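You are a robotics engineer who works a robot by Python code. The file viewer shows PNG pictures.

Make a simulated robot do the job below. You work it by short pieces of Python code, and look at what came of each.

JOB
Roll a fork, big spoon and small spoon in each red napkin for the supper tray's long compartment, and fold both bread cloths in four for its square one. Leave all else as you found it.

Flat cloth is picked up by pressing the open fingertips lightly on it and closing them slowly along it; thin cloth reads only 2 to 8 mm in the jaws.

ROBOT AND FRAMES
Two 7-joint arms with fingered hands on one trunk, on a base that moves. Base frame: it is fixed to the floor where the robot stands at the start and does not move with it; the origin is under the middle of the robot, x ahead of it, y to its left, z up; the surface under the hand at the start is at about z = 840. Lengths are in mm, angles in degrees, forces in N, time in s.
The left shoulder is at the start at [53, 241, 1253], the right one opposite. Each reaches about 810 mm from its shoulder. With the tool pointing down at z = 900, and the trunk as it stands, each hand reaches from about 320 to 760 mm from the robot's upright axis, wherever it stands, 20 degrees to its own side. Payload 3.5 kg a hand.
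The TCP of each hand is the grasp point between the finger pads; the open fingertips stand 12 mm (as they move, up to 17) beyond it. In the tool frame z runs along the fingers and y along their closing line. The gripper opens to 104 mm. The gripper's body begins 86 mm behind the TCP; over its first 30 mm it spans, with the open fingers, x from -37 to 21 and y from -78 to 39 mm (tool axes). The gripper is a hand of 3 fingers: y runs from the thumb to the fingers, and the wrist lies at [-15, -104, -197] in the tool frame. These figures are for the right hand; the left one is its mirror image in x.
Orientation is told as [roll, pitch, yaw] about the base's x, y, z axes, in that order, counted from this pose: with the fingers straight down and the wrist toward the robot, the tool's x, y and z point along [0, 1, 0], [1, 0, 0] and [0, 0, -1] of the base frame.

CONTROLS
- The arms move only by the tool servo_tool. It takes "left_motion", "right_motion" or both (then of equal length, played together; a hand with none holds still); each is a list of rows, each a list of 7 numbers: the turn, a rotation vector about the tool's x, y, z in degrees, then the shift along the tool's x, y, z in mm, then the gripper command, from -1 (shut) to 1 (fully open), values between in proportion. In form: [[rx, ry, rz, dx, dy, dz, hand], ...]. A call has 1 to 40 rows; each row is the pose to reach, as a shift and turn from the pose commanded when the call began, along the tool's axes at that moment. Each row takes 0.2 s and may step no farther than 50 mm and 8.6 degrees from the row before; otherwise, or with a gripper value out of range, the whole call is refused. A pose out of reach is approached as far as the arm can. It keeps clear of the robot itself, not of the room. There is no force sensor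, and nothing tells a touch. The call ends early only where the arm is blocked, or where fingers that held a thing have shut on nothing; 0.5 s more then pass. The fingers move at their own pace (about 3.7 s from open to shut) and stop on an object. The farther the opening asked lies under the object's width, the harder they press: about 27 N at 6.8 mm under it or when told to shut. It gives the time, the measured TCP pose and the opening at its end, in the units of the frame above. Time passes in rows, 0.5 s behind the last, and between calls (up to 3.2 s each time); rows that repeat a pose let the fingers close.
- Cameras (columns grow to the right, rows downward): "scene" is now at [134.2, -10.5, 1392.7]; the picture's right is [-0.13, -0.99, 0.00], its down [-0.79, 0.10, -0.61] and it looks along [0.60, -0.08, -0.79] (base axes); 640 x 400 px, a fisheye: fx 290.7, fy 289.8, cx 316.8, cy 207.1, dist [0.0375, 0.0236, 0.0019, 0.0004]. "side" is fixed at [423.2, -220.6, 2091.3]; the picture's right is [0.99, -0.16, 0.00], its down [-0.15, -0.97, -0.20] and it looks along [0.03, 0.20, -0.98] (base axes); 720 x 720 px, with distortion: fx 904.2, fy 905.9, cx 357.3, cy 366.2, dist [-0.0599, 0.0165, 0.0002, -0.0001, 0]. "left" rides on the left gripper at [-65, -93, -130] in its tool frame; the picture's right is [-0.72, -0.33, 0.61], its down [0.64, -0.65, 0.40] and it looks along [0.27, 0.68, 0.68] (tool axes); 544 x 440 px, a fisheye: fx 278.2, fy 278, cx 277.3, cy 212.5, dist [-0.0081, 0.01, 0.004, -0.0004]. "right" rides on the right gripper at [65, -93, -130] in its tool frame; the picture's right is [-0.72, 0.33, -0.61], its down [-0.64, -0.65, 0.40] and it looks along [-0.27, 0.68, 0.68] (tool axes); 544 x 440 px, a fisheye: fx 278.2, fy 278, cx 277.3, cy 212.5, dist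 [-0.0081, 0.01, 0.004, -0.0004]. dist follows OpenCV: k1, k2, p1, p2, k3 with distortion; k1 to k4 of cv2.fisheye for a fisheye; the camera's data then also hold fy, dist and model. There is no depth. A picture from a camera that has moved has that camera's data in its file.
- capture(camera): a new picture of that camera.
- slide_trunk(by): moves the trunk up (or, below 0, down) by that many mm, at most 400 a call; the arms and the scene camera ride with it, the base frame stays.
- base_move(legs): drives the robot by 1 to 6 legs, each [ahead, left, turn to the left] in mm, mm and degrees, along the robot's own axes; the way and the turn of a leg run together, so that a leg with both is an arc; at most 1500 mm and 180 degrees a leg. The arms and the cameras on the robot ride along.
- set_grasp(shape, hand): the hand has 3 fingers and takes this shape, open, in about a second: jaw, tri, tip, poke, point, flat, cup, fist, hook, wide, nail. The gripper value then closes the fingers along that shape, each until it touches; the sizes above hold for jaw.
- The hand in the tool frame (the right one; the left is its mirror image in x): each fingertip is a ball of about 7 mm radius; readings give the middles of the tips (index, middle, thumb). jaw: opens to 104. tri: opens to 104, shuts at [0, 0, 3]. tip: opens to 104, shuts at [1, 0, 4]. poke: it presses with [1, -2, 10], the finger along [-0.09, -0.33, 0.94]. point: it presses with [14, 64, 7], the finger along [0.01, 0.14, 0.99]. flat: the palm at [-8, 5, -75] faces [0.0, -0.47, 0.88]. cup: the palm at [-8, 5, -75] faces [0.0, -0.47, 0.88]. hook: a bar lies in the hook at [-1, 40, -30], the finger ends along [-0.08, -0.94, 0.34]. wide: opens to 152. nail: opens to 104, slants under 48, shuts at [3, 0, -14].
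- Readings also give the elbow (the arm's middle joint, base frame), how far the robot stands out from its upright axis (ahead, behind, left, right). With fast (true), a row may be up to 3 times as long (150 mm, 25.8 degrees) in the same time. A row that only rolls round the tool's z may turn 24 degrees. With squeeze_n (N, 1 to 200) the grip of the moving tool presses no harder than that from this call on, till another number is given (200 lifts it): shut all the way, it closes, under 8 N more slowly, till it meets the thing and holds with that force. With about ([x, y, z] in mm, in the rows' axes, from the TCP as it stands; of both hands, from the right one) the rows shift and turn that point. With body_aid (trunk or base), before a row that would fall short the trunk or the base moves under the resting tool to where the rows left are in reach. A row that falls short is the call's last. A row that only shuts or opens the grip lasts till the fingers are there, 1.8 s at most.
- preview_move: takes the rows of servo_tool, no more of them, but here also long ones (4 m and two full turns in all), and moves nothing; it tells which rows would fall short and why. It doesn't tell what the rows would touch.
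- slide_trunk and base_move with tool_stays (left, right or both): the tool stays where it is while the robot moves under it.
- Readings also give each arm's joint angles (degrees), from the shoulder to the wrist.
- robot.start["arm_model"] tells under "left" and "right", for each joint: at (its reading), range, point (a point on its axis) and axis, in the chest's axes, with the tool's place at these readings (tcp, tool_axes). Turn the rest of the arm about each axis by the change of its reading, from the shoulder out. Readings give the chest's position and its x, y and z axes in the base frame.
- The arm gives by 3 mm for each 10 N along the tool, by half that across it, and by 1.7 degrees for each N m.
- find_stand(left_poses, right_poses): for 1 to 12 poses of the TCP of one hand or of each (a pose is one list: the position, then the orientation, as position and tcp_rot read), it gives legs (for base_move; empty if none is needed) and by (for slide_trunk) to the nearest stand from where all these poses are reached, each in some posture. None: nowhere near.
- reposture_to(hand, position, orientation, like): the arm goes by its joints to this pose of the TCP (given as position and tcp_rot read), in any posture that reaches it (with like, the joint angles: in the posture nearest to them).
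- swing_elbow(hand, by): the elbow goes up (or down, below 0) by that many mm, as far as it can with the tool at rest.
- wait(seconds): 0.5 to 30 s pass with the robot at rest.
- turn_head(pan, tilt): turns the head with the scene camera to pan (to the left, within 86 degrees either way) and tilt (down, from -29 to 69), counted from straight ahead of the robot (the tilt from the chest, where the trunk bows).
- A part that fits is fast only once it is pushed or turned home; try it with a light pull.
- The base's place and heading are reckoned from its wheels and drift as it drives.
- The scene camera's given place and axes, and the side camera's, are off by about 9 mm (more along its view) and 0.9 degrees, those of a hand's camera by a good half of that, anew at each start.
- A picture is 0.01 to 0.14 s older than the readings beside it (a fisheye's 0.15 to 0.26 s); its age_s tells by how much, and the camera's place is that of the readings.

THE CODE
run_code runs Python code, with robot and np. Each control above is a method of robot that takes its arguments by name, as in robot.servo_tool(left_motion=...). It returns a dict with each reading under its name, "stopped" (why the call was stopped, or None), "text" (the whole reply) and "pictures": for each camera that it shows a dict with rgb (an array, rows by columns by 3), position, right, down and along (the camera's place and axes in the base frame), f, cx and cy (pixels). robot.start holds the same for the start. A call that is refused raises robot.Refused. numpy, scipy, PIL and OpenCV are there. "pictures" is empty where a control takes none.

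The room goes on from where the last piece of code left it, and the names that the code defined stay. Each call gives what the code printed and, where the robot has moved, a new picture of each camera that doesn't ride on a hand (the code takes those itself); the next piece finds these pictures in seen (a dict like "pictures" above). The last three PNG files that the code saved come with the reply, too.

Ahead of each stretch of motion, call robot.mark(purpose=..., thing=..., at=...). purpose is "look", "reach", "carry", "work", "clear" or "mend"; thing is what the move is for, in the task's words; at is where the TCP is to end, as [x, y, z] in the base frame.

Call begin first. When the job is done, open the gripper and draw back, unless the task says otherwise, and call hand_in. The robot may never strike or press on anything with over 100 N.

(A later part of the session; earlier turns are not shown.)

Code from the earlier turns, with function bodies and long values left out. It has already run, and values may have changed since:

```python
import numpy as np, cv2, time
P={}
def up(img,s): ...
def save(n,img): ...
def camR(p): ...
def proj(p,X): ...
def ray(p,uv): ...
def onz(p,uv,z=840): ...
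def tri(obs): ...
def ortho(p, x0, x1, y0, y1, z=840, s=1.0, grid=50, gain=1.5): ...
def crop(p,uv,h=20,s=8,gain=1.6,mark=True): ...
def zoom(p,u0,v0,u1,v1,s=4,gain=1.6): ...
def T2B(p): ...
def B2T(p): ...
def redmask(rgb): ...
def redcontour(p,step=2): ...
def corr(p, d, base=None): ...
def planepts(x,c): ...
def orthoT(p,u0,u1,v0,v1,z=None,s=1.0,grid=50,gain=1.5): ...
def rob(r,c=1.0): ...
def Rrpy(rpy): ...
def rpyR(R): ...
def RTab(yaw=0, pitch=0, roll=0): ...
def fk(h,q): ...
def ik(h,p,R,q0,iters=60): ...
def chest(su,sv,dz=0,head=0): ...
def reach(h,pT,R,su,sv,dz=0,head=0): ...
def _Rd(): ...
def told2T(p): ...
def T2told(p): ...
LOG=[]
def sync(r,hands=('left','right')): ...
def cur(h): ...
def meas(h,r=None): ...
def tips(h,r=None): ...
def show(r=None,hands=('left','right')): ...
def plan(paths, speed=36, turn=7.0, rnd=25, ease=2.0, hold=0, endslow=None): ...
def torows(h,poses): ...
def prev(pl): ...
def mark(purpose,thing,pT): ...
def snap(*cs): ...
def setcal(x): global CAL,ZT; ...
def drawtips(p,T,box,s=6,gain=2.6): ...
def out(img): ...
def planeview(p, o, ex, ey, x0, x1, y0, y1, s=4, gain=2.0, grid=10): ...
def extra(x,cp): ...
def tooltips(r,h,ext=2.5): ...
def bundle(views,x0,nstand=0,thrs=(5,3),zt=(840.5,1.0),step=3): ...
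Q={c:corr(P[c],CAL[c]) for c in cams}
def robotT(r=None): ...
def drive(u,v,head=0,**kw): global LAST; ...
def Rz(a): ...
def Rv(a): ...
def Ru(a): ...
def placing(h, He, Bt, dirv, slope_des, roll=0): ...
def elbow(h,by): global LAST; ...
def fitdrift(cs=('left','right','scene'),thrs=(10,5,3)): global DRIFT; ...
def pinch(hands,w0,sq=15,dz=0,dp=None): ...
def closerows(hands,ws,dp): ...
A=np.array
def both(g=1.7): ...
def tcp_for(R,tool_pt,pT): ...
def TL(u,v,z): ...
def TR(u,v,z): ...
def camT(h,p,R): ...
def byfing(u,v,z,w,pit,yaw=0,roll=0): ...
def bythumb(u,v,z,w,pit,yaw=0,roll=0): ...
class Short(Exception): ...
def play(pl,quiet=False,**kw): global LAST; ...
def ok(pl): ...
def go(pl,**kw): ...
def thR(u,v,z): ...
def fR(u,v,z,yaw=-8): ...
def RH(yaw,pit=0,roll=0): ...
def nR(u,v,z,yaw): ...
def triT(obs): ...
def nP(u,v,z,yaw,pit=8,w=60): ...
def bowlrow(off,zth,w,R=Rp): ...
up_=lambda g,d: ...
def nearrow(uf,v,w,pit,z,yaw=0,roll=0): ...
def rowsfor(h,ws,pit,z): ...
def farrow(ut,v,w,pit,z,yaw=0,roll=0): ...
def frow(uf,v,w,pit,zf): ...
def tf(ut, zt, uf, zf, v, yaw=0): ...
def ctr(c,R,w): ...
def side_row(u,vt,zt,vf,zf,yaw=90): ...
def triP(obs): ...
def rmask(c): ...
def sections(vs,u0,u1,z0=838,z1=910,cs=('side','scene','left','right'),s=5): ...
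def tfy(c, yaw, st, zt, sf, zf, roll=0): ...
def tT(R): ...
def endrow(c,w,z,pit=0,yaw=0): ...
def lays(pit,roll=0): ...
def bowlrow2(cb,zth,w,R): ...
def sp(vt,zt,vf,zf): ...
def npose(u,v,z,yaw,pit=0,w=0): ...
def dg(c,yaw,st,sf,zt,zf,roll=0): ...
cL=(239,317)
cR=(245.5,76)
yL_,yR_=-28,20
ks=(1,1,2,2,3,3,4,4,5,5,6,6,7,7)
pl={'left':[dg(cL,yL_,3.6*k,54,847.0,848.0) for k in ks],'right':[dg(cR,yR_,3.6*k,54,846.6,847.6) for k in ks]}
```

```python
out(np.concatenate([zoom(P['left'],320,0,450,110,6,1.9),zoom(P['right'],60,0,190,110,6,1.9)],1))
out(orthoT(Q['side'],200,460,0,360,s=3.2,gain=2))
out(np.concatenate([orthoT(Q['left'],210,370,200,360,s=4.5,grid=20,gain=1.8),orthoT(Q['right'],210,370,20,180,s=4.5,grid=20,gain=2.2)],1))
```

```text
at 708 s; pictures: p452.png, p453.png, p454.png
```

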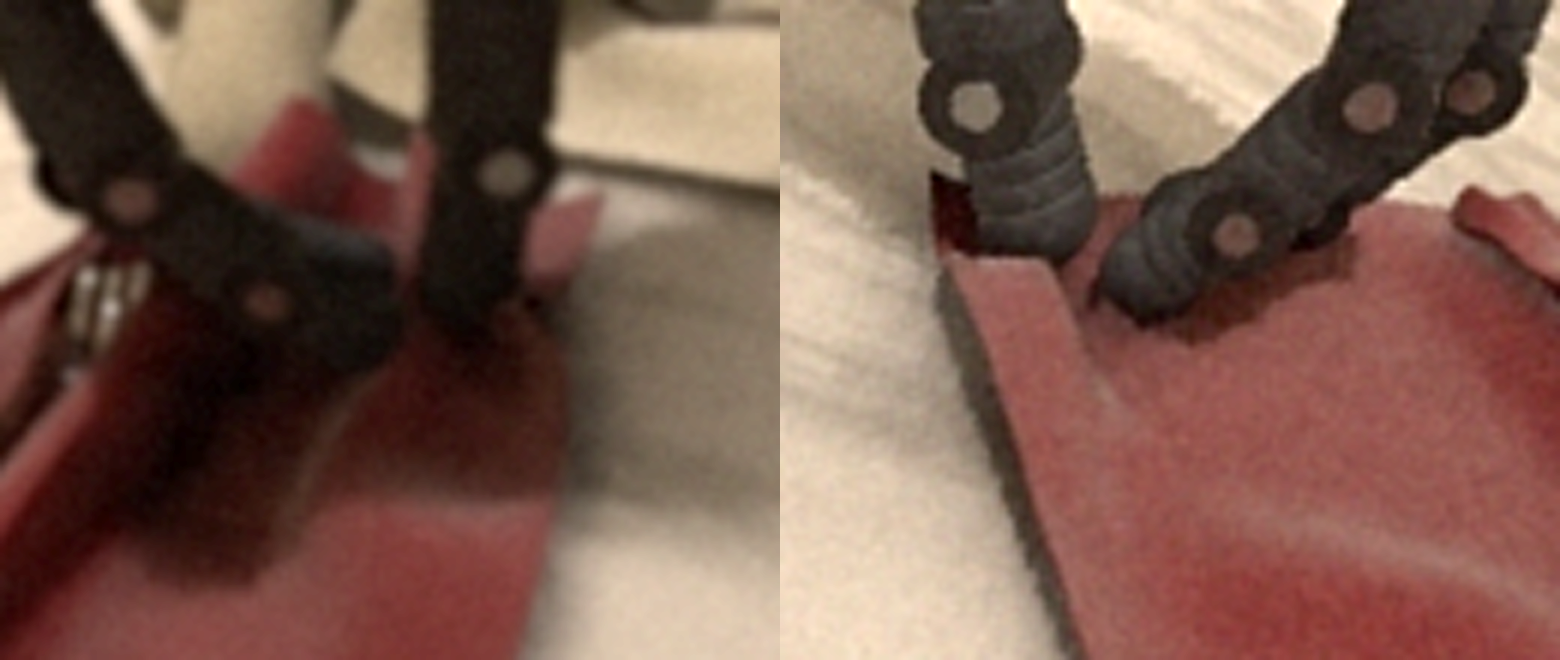

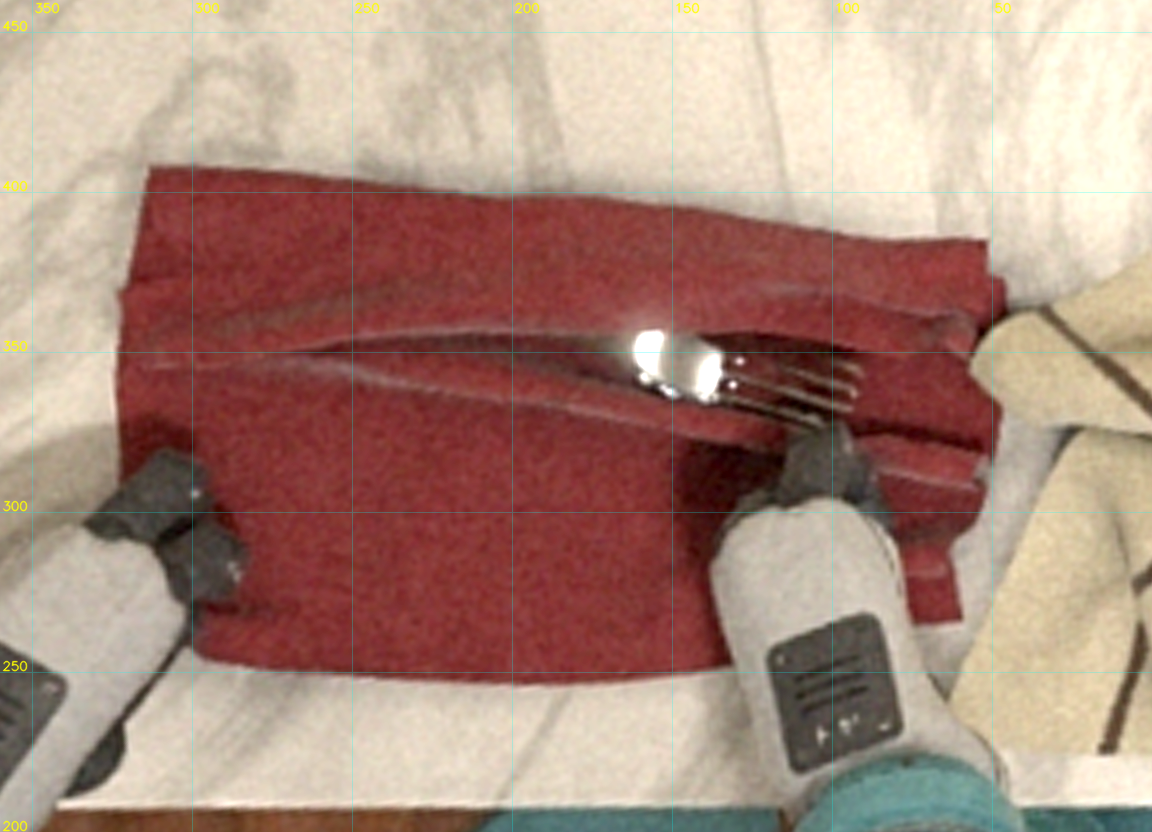

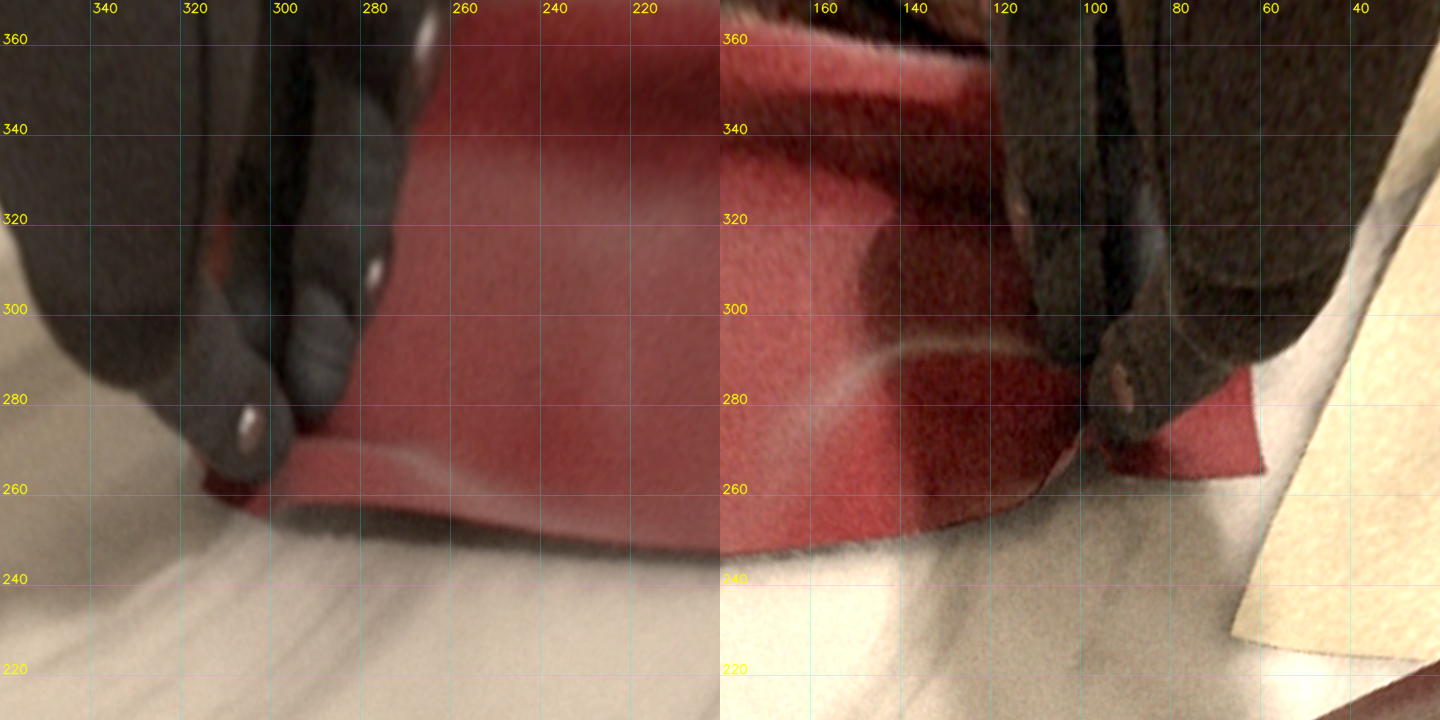

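```python
pL,RL,wL=cur('left'); pR,RR,wR=cur('right')
eL=A([np.cos(np.radians(yL_)),np.sin(np.radians(yL_)),0]); eR=A([np.cos(np.radians(yR_)),np.sin(np.radians(yR_)),0])
pl={'left':[(pL+eL*d+[0,0,-0.5],RL,w) for d,w in [(1,11),(1,11),(2,0),(2,0),(2,0)]],'right':[(pR+eR*d,RR,w) for d,w in [(1,11),(1,11),(2,0),(2,0),(2,0)]]}
play(pl,squeeze_n=27); print(tips('left').round(1),tips('right').round(1))
pl=plan({'left':[(cur('left')[0]+[-1,3,16],RL,0)],'right':[(cur('right')[0]+[-1,-3,16],RR,0)]},speed=5,ease=1.0); go(pl)
snap('side','scene','left','right'); both(2)
out(np.concatenate([zoom(P['left'],320,0,450,110,6,1.9),zoom(P['right'],60,0,190,110,6,1.9)],1))
```

```text
left T [275.5 297.8 851.8] err [-0.3  0.4  1.2] rot err 0.2 w 0.0 tips [[-6.6, 1.2, 3.0], [10.5, -2.0, 3.4], [1.7, 0.2, 0.2]] q [-7, 49, -54, 124, -12, -46, 48] elbow [  42.  594. 1127.]
right T [285.1  92.1 852.1] err [0.5 1.8 1.4] rot err 0.3 w 0.0 tips [[7.3, 2.5, 4.8], [-9.2, 4.3, 3.5], [-0.6, -2.3, 2.5]] q [-5, 26, -59, 118, -24, -63, 50] elbow [  51. -210. 1063.]
t 711.1
[[273.6 291.4 848.9]
 [278.9 307.9 848.3]
 [276.5 299.2 851.6]] [[285.3  99.9 847.5]
 [292.5  85.  848.9]
 [283.3  90.8 849.4]]
5 rows: every row is in reach
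left T [274.8 301.4 866.6] err [-0.   0.9  0. ] rot err 0.2 w 0.0 tips [[-8.7, 3.6, 3.6], [11.3, 1.9, 2.9], [1.5, 0.1, 1.2]] q [-6, 51, -55, 127, -11, -48, 49] elbow [  47.  603. 1136.]
right T [284.1  88.4 866. ] err [ 0.5  1.1 -0.7] rot err 0.2 w 0.0 tips [[7.3, 2.5, 4.8], [-9.2, 4.3, 3.5], [-0.6, -2.3, 2.5]] q [-4, 28, -60, 121, -22, -65, 50] elbow [  55. -216. 1066.]
t 712.7
at 713 s; pictures: scene, side, p455.png, p456.png
```

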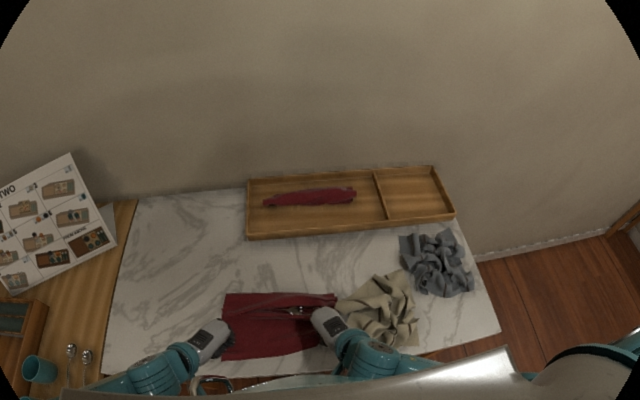

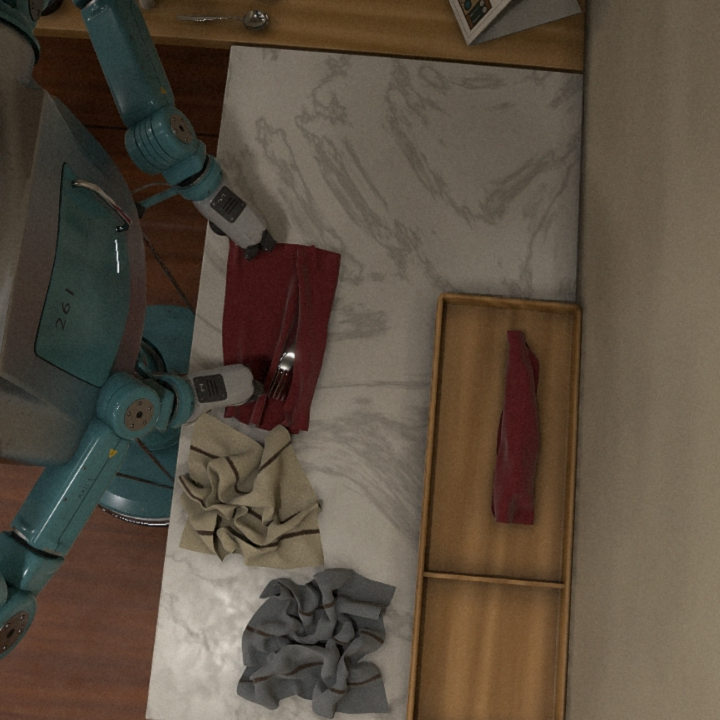

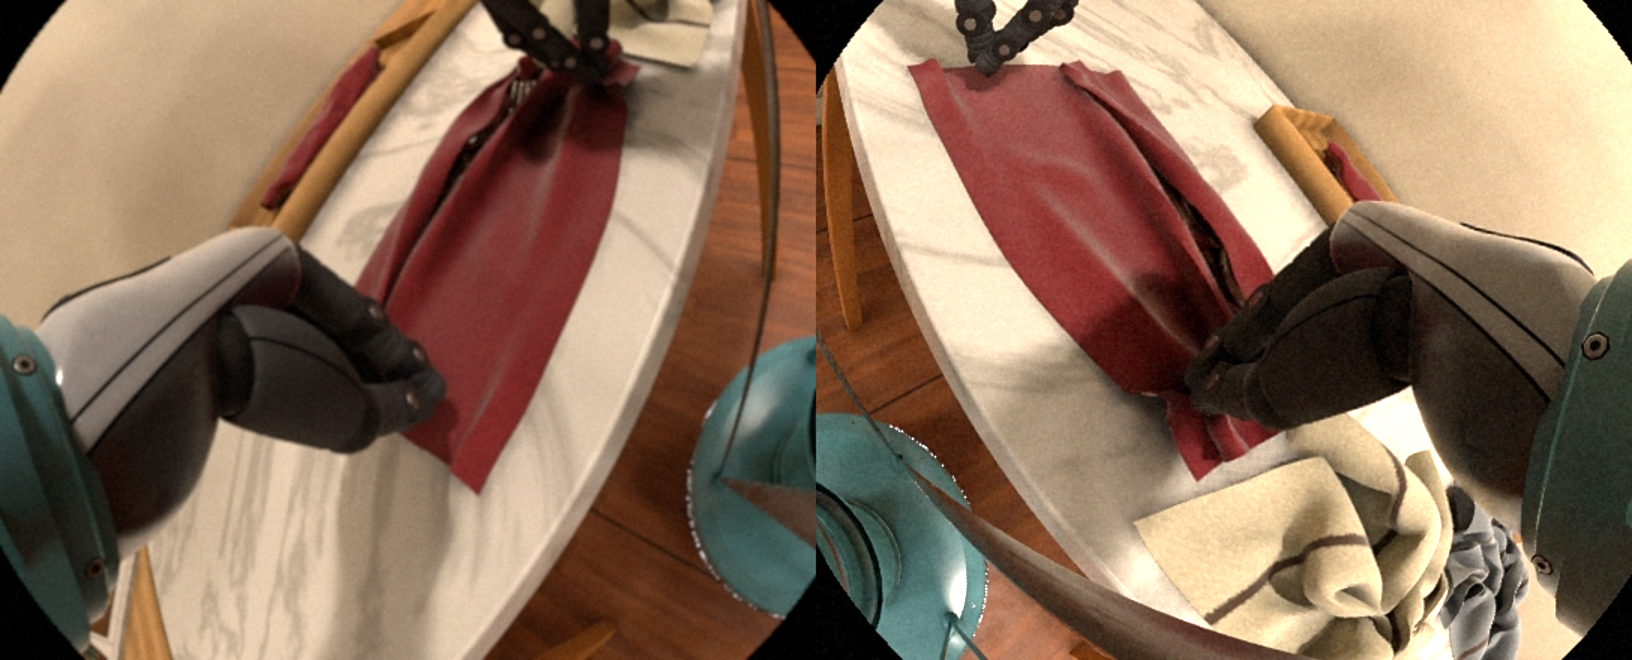

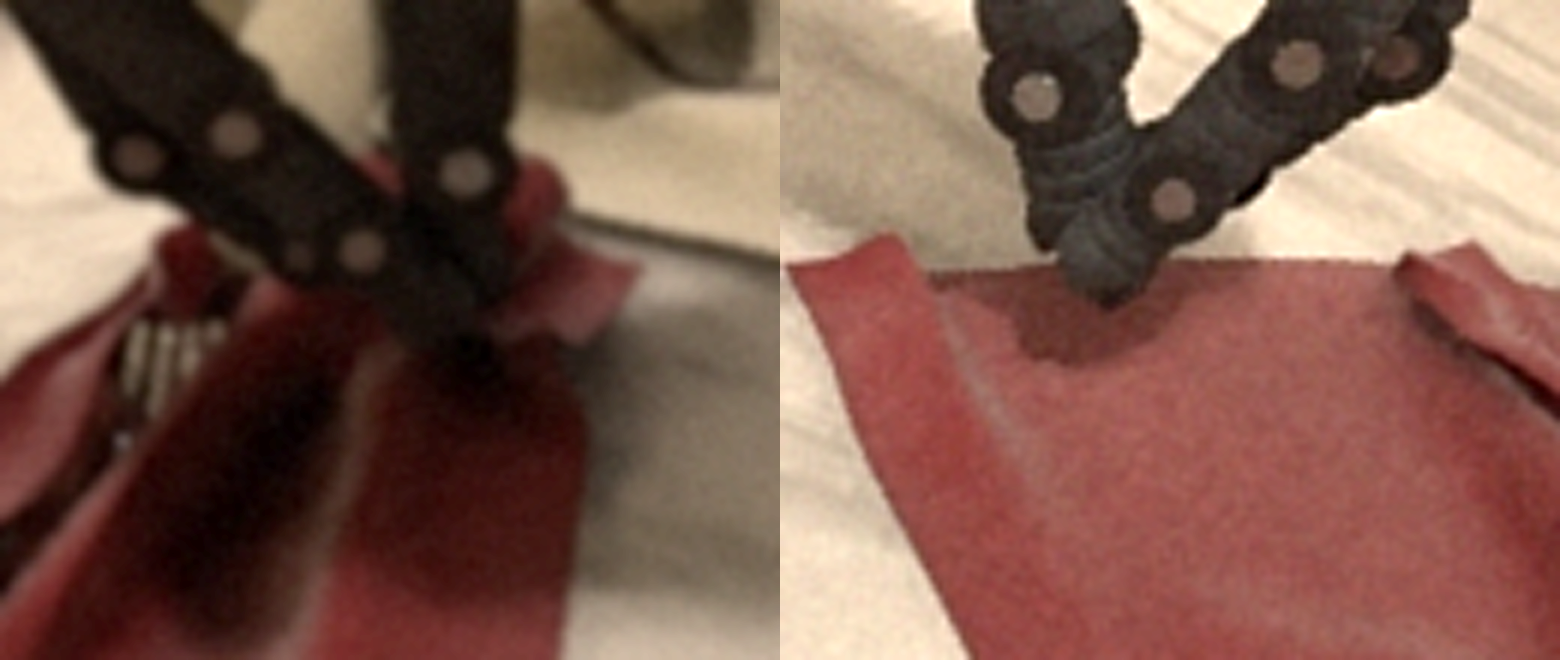

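```python
out(np.concatenate([orthoT(Q['left'],220,340,230,350,s=6,grid=10,gain=1.8),orthoT(Q['right'],220,340,230,350,s=6,grid=10,gain=1.8)],1))
out(np.concatenate([zoom(P['left'],240,230,380,350,6,1.9),zoom(P['right'],180,220,320,340,6,2.4)],1))
for c in ('left','right'): print(c,B2T(Q[c]['position']).round(1))
```

```text
left [152.4 288.1 989. ]
right [165.3 109.  987.9]
at 713 s; pictures: p457.png, p458.png
```

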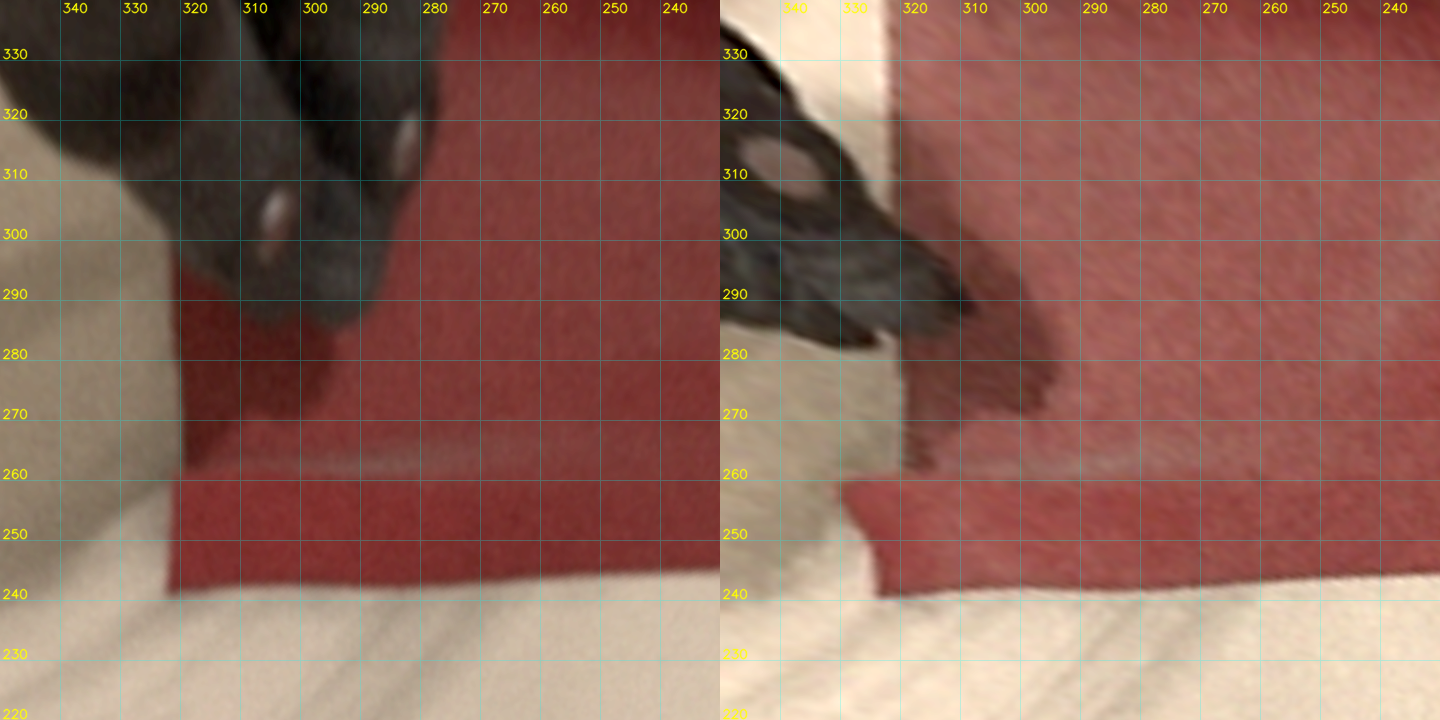

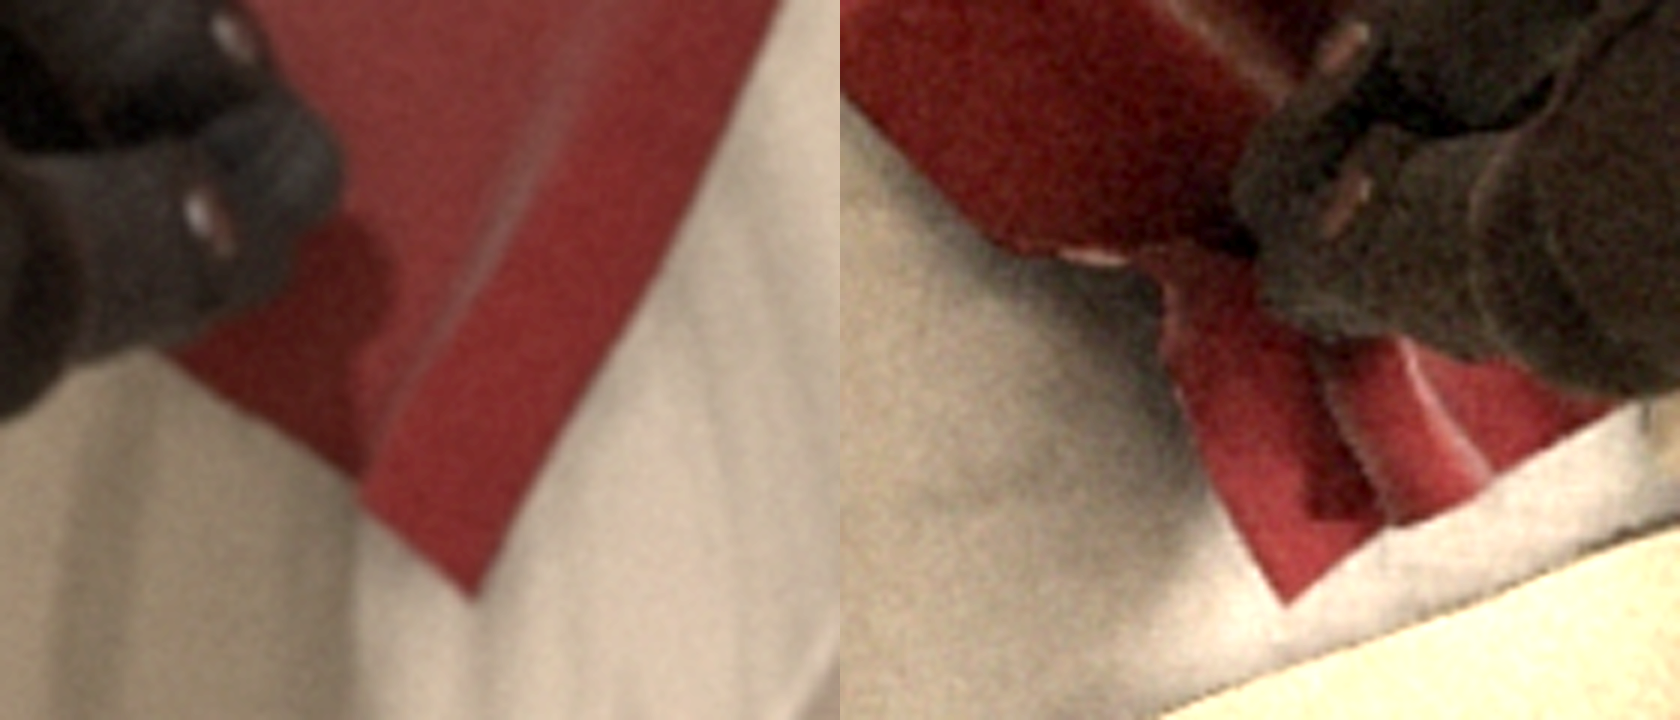

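```python
print(triP([('right',(234.2,265.3)),('left',(410.8,55.8))]))
print('corner',triP([('right',(180+(1287-840)/6,220+603/6)),('left',(320+641/6,266/6))]))
print('tips',tips('right').round(1))
out(np.concatenate([zoom(P['left'],365,20,435,80,11,2.6),zoom(P['right'],205,215,275,275,11,3.2)],1))
out(orthoT(Q['side'],220,400,30,200,s=5,gain=2.2,grid=20))
```

```text
(array([267.6,  97.1, 853.5]), [1.0, 1.0])
corner (array([266.3,  58.7, 838.5]), [0.1, 0.1])
tips [[284.3  96.2 861.4]
 [291.5  81.3 862.8]
 [282.3  87.1 863.4]]
at 713 s; pictures: p459.png, p460.png
```

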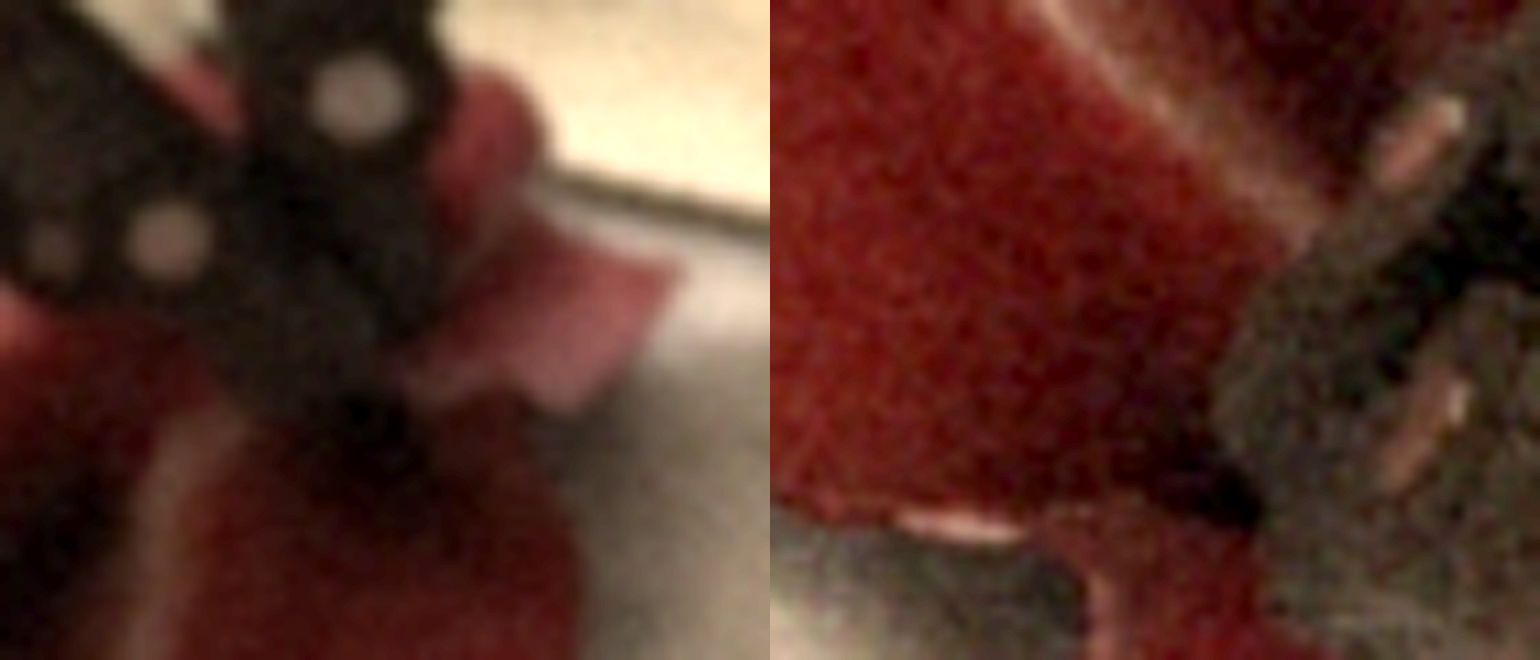

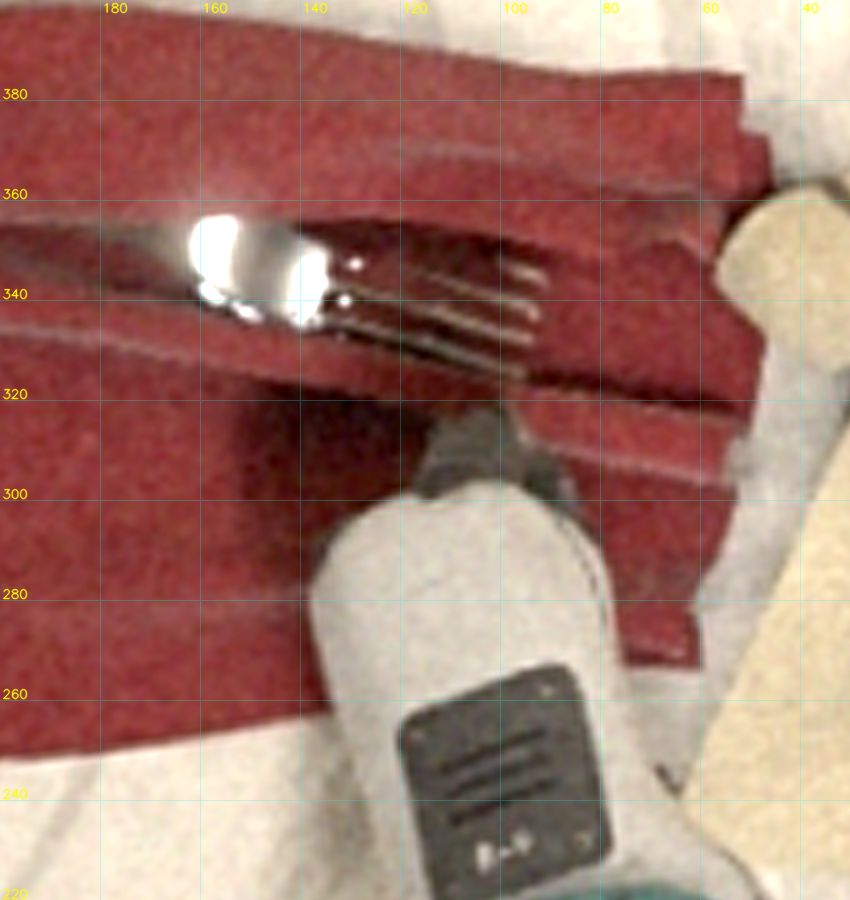

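```python
cL=(239.5,304); yL_=-8; cR=(250,95); yR_=10
mark('mend','second red napkin, near edge',dg(cR,yR_,0,50,847,847)[0])
pl=plan({'left':[dg((258,302),-18,0,34,872,872),dg(cL,yL_,0,60,866,866)],'right':[dg((268,90),15,0,30,876,876),dg(cR,yR_,0,50,876,876)]},speed=[10,10],ease=1.0)
go(pl,squeeze_n=27); print(tips('left').round(1),tips('right').round(1))
snap('side','scene','left','right'); both(2)
out(np.concatenate([orthoT(Q['left'],220,350,40,170,s=6,grid=10,gain=2.2),orthoT(Q['right'],220,350,40,170,s=6,grid=10,gain=2.2)],1))
for c in ('left','right'): print(c,B2T(Q[c]['position']).round(1))
```

```text
10 rows: right hand would fall short: row 7, 8, 9, 10 (row 7: the arm would meet the robot's body; short by 4.0 mm and 2.0 degrees; the last pose is in reach with the trunk moved by 50.0 mm; with body_aid the robot looks for a place from which the rows are in reach)
Traceback (most recent call last):
  File "code308", line 4, in <module>
    go(pl,squeeze_n=27); print(tips('left').round(1),tips('right').round(1))
    ~~^^^^^^^^^^^^^^^^^
  File "code107", line 9, in go
    if not ok(pl): raise Short()
                   ^^^^^^^^^^^^^
Short
at 713 s; pictures: scene, side
```

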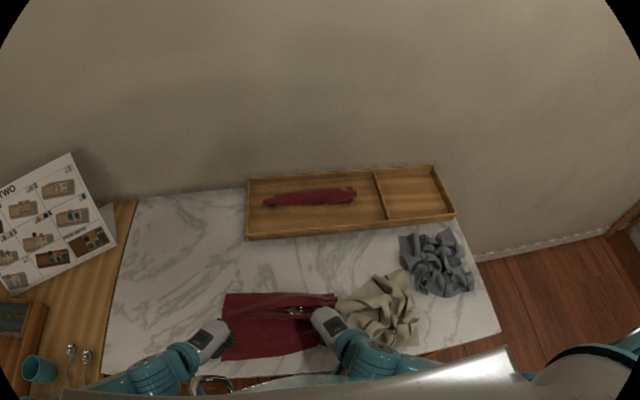

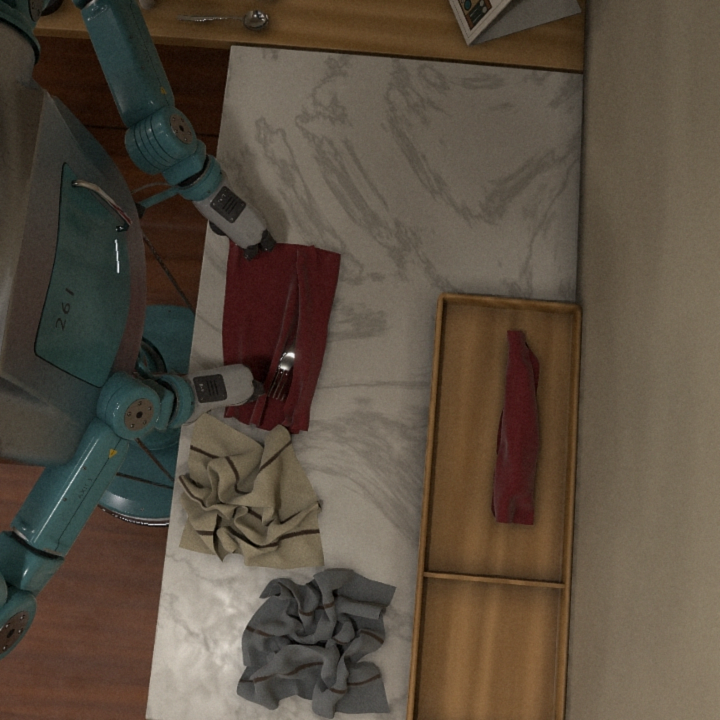

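```python
r=robot.slide_trunk(by=70,tool_stays='both'); LAST=r; LOG.append(r); sync(r); show(r)
pl=plan({'left':[dg((258,302),-18,0,34,872,872),dg(cL,yL_,0,60,866,866)],'right':[dg((268,90),15,0,30,876,876),dg(cR,yR_,0,50,876,876)]},speed=[10,10],ease=1.0)
go(pl,squeeze_n=27); print(tips('left').round(1),tips('right').round(1))
snap('side','scene','left','right'); both(2)
out(np.concatenate([orthoT(Q['left'],220,350,40,170,s=6,grid=10,gain=2.2),orthoT(Q['right'],220,350,40,170,s=6,grid=10,gain=2.2)],1))
for c in ('left','right'): print(c,B2T(Q[c]['position']).round(1))
```

```text
left T [275.  301.2 866. ] err [0. 0. 0.] rot err 0.0 w 0.0 tips [[-7.7, 3.4, 4.1], [12.2, 3.0, 3.8], [1.6, -3.0, 1.3]] q [-6, 44, -56, 110, -15, -37, 51] elbow [  38.  577. 1181.]
right T [283.3  88.3 865.2] err [0. 0. 0.] rot err 0.0 w 0.0 tips [[7.3, 2.5, 4.8], [-9.2, 4.3, 3.5], [-0.6, -2.3, 2.5]] q [-4, 25, -60, 105, -26, -53, 56] elbow [  50. -203. 1130.]
t 714.3
10 rows: every row is in reach
left T [269.  300.5 870.1] err [-0.4  0.7  0.5] rot err 0.2 w 44.3 tips [[-5.6, 29.9, 4.6], [11.3, 29.9, 3.8], [0.4, -29.9, 2.4]] q [-14, 35, -49, 113, -23, -53, 61] elbow [   4.  540. 1160.]
right T [275.7  99.1 880.6] err [ 0.9 -0.3  1. ] rot err 0.4 w 33.5 tips [[6.2, 24.5, 4.0], [-10.4, 24.8, 4.5], [-0.2, -24.8, 3.1]] q [-7, 19, -58, 107, -29, -64, 59] elbow [  35. -174. 1122.]
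t 716.7
[[297.9 290.8 866. ]
 [300.2 307.5 866.7]
 [239.5 305.  867.2]] [[298.8 109.5 876.9]
 [302.   93.2 876.4]
 [251.4  94.6 877.2]]
left [165.2 246.2 997.8]
right [ 169.   140.6 1008.3]
at 717 s; pictures: scene, side, p461.png, p462.png
```

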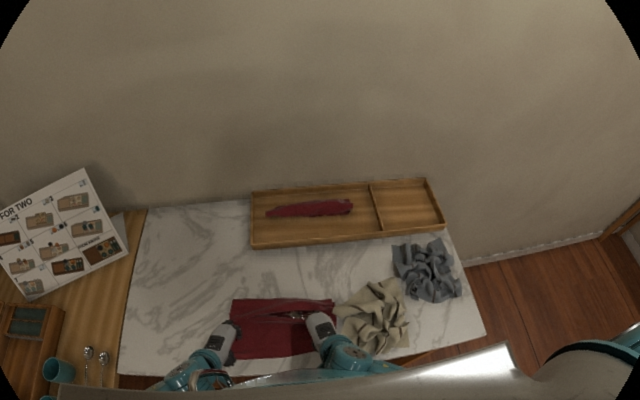

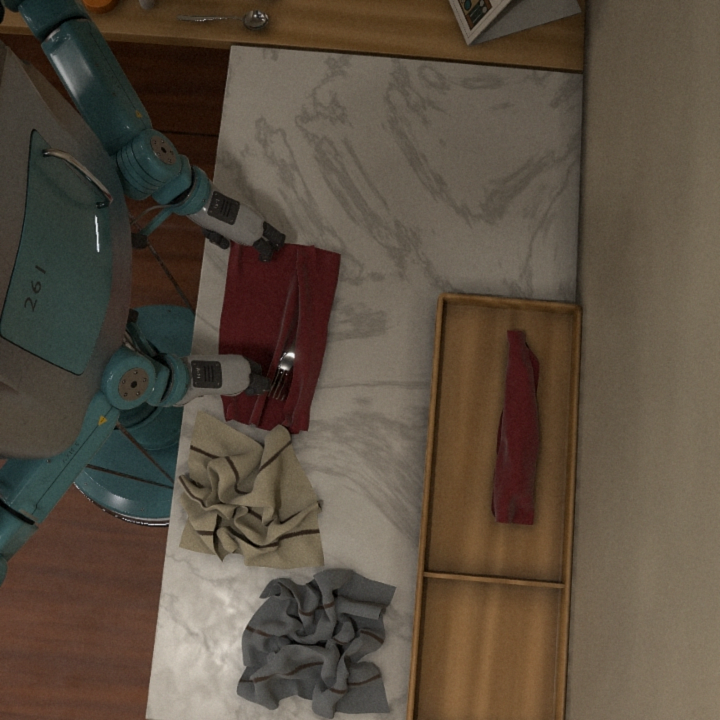

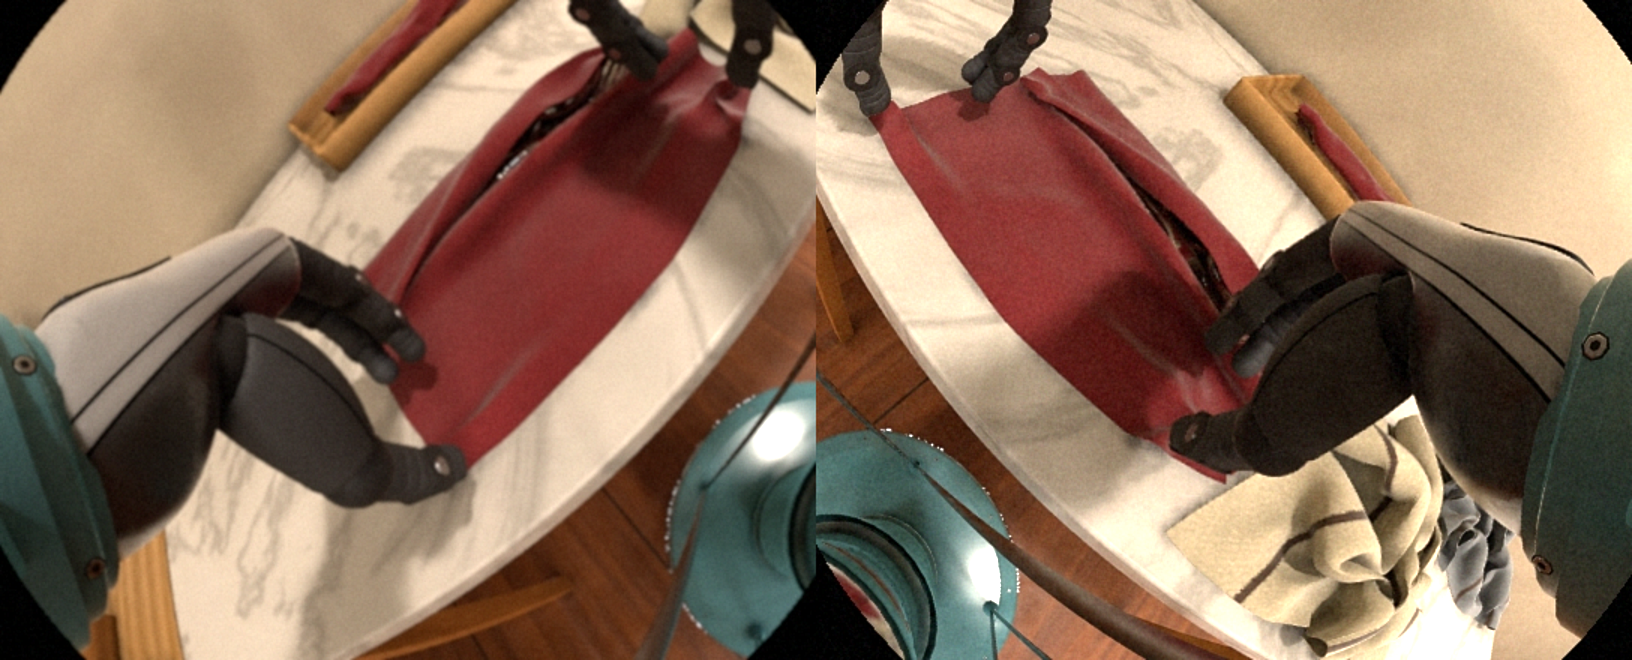

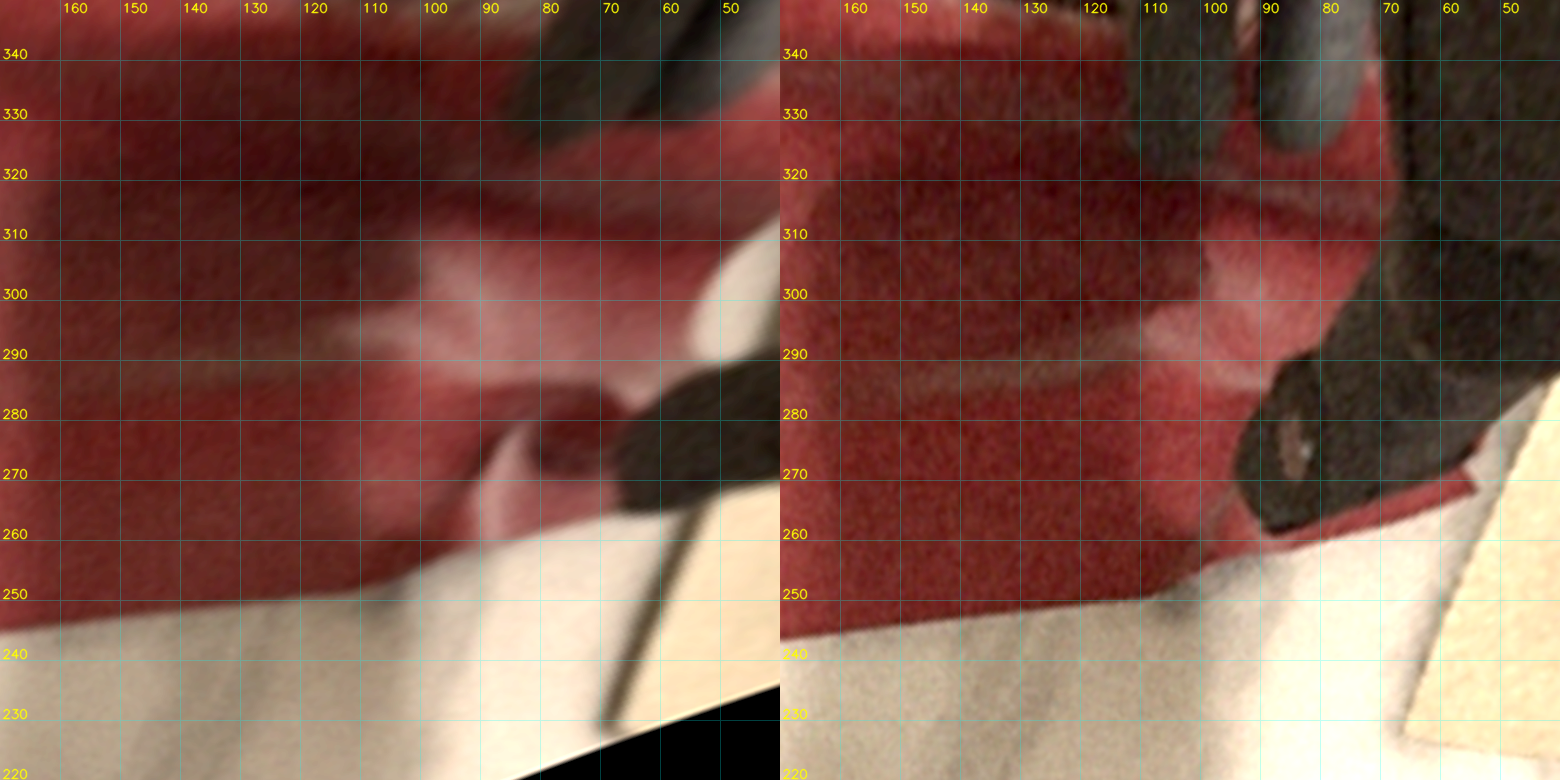

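```python
cL=(243.5,303); yL_=-4; cR=(264,79); yR_=8
pl=plan({'left':[dg(cL,yL_,0,60,856,856),dg(cL,yL_,0,60,847.0,847.0)],'right':[dg(cR,yR_,0,40,858,860),dg(cR,yR_,0,40,847,847)]},speed=[10,4],ease=1.0)
go(pl,squeeze_n=27); print(tips('left').round(1),tips('right').round(1))
snap('side','scene','left','right')
out(np.concatenate([zoom(P['left'],220,200,380,360,5,2.0),zoom(P['right'],170,180,330,340,5,2.4)],1))
out(np.concatenate([zoom(P['left'],400,0,544,110,6,1.9),zoom(P['right'],0,0,144,110,6,1.9)],1))
```

```text
7 rows: every row is in reach
left T [273.6 300.5 852.2] err [-0.1 -0.4  1.6] rot err 0.3 w 44.6 tips [[-5.6, 29.9, 4.6], [11.3, 29.9, 3.8], [1.0, -29.3, 3.0]] q [-14, 32, -47, 108, -26, -52, 64] elbow [   1.  523. 1151.]
right T [284.5  81.9 851.9] err [0.5 0.1 1.3] rot err 0.2 w 25.4 tips [[6.5, 20.0, 3.5], [-10.8, 20.0, 4.2], [0.0, -19.9, 2.1]] q [-7, 20, -56, 101, -30, -58, 63] elbow [  36. -177. 1123.]
t 718.5
[[303.  292.8 848. ]
 [304.2 309.6 848.8]
 [244.4 303.6 848.8]] [[303.4  91.1 848.9]
 [305.9  74.  848.1]
 [264.8  79.1 849.3]]
at 719 s; pictures: scene, side, p463.png, p464.png
```

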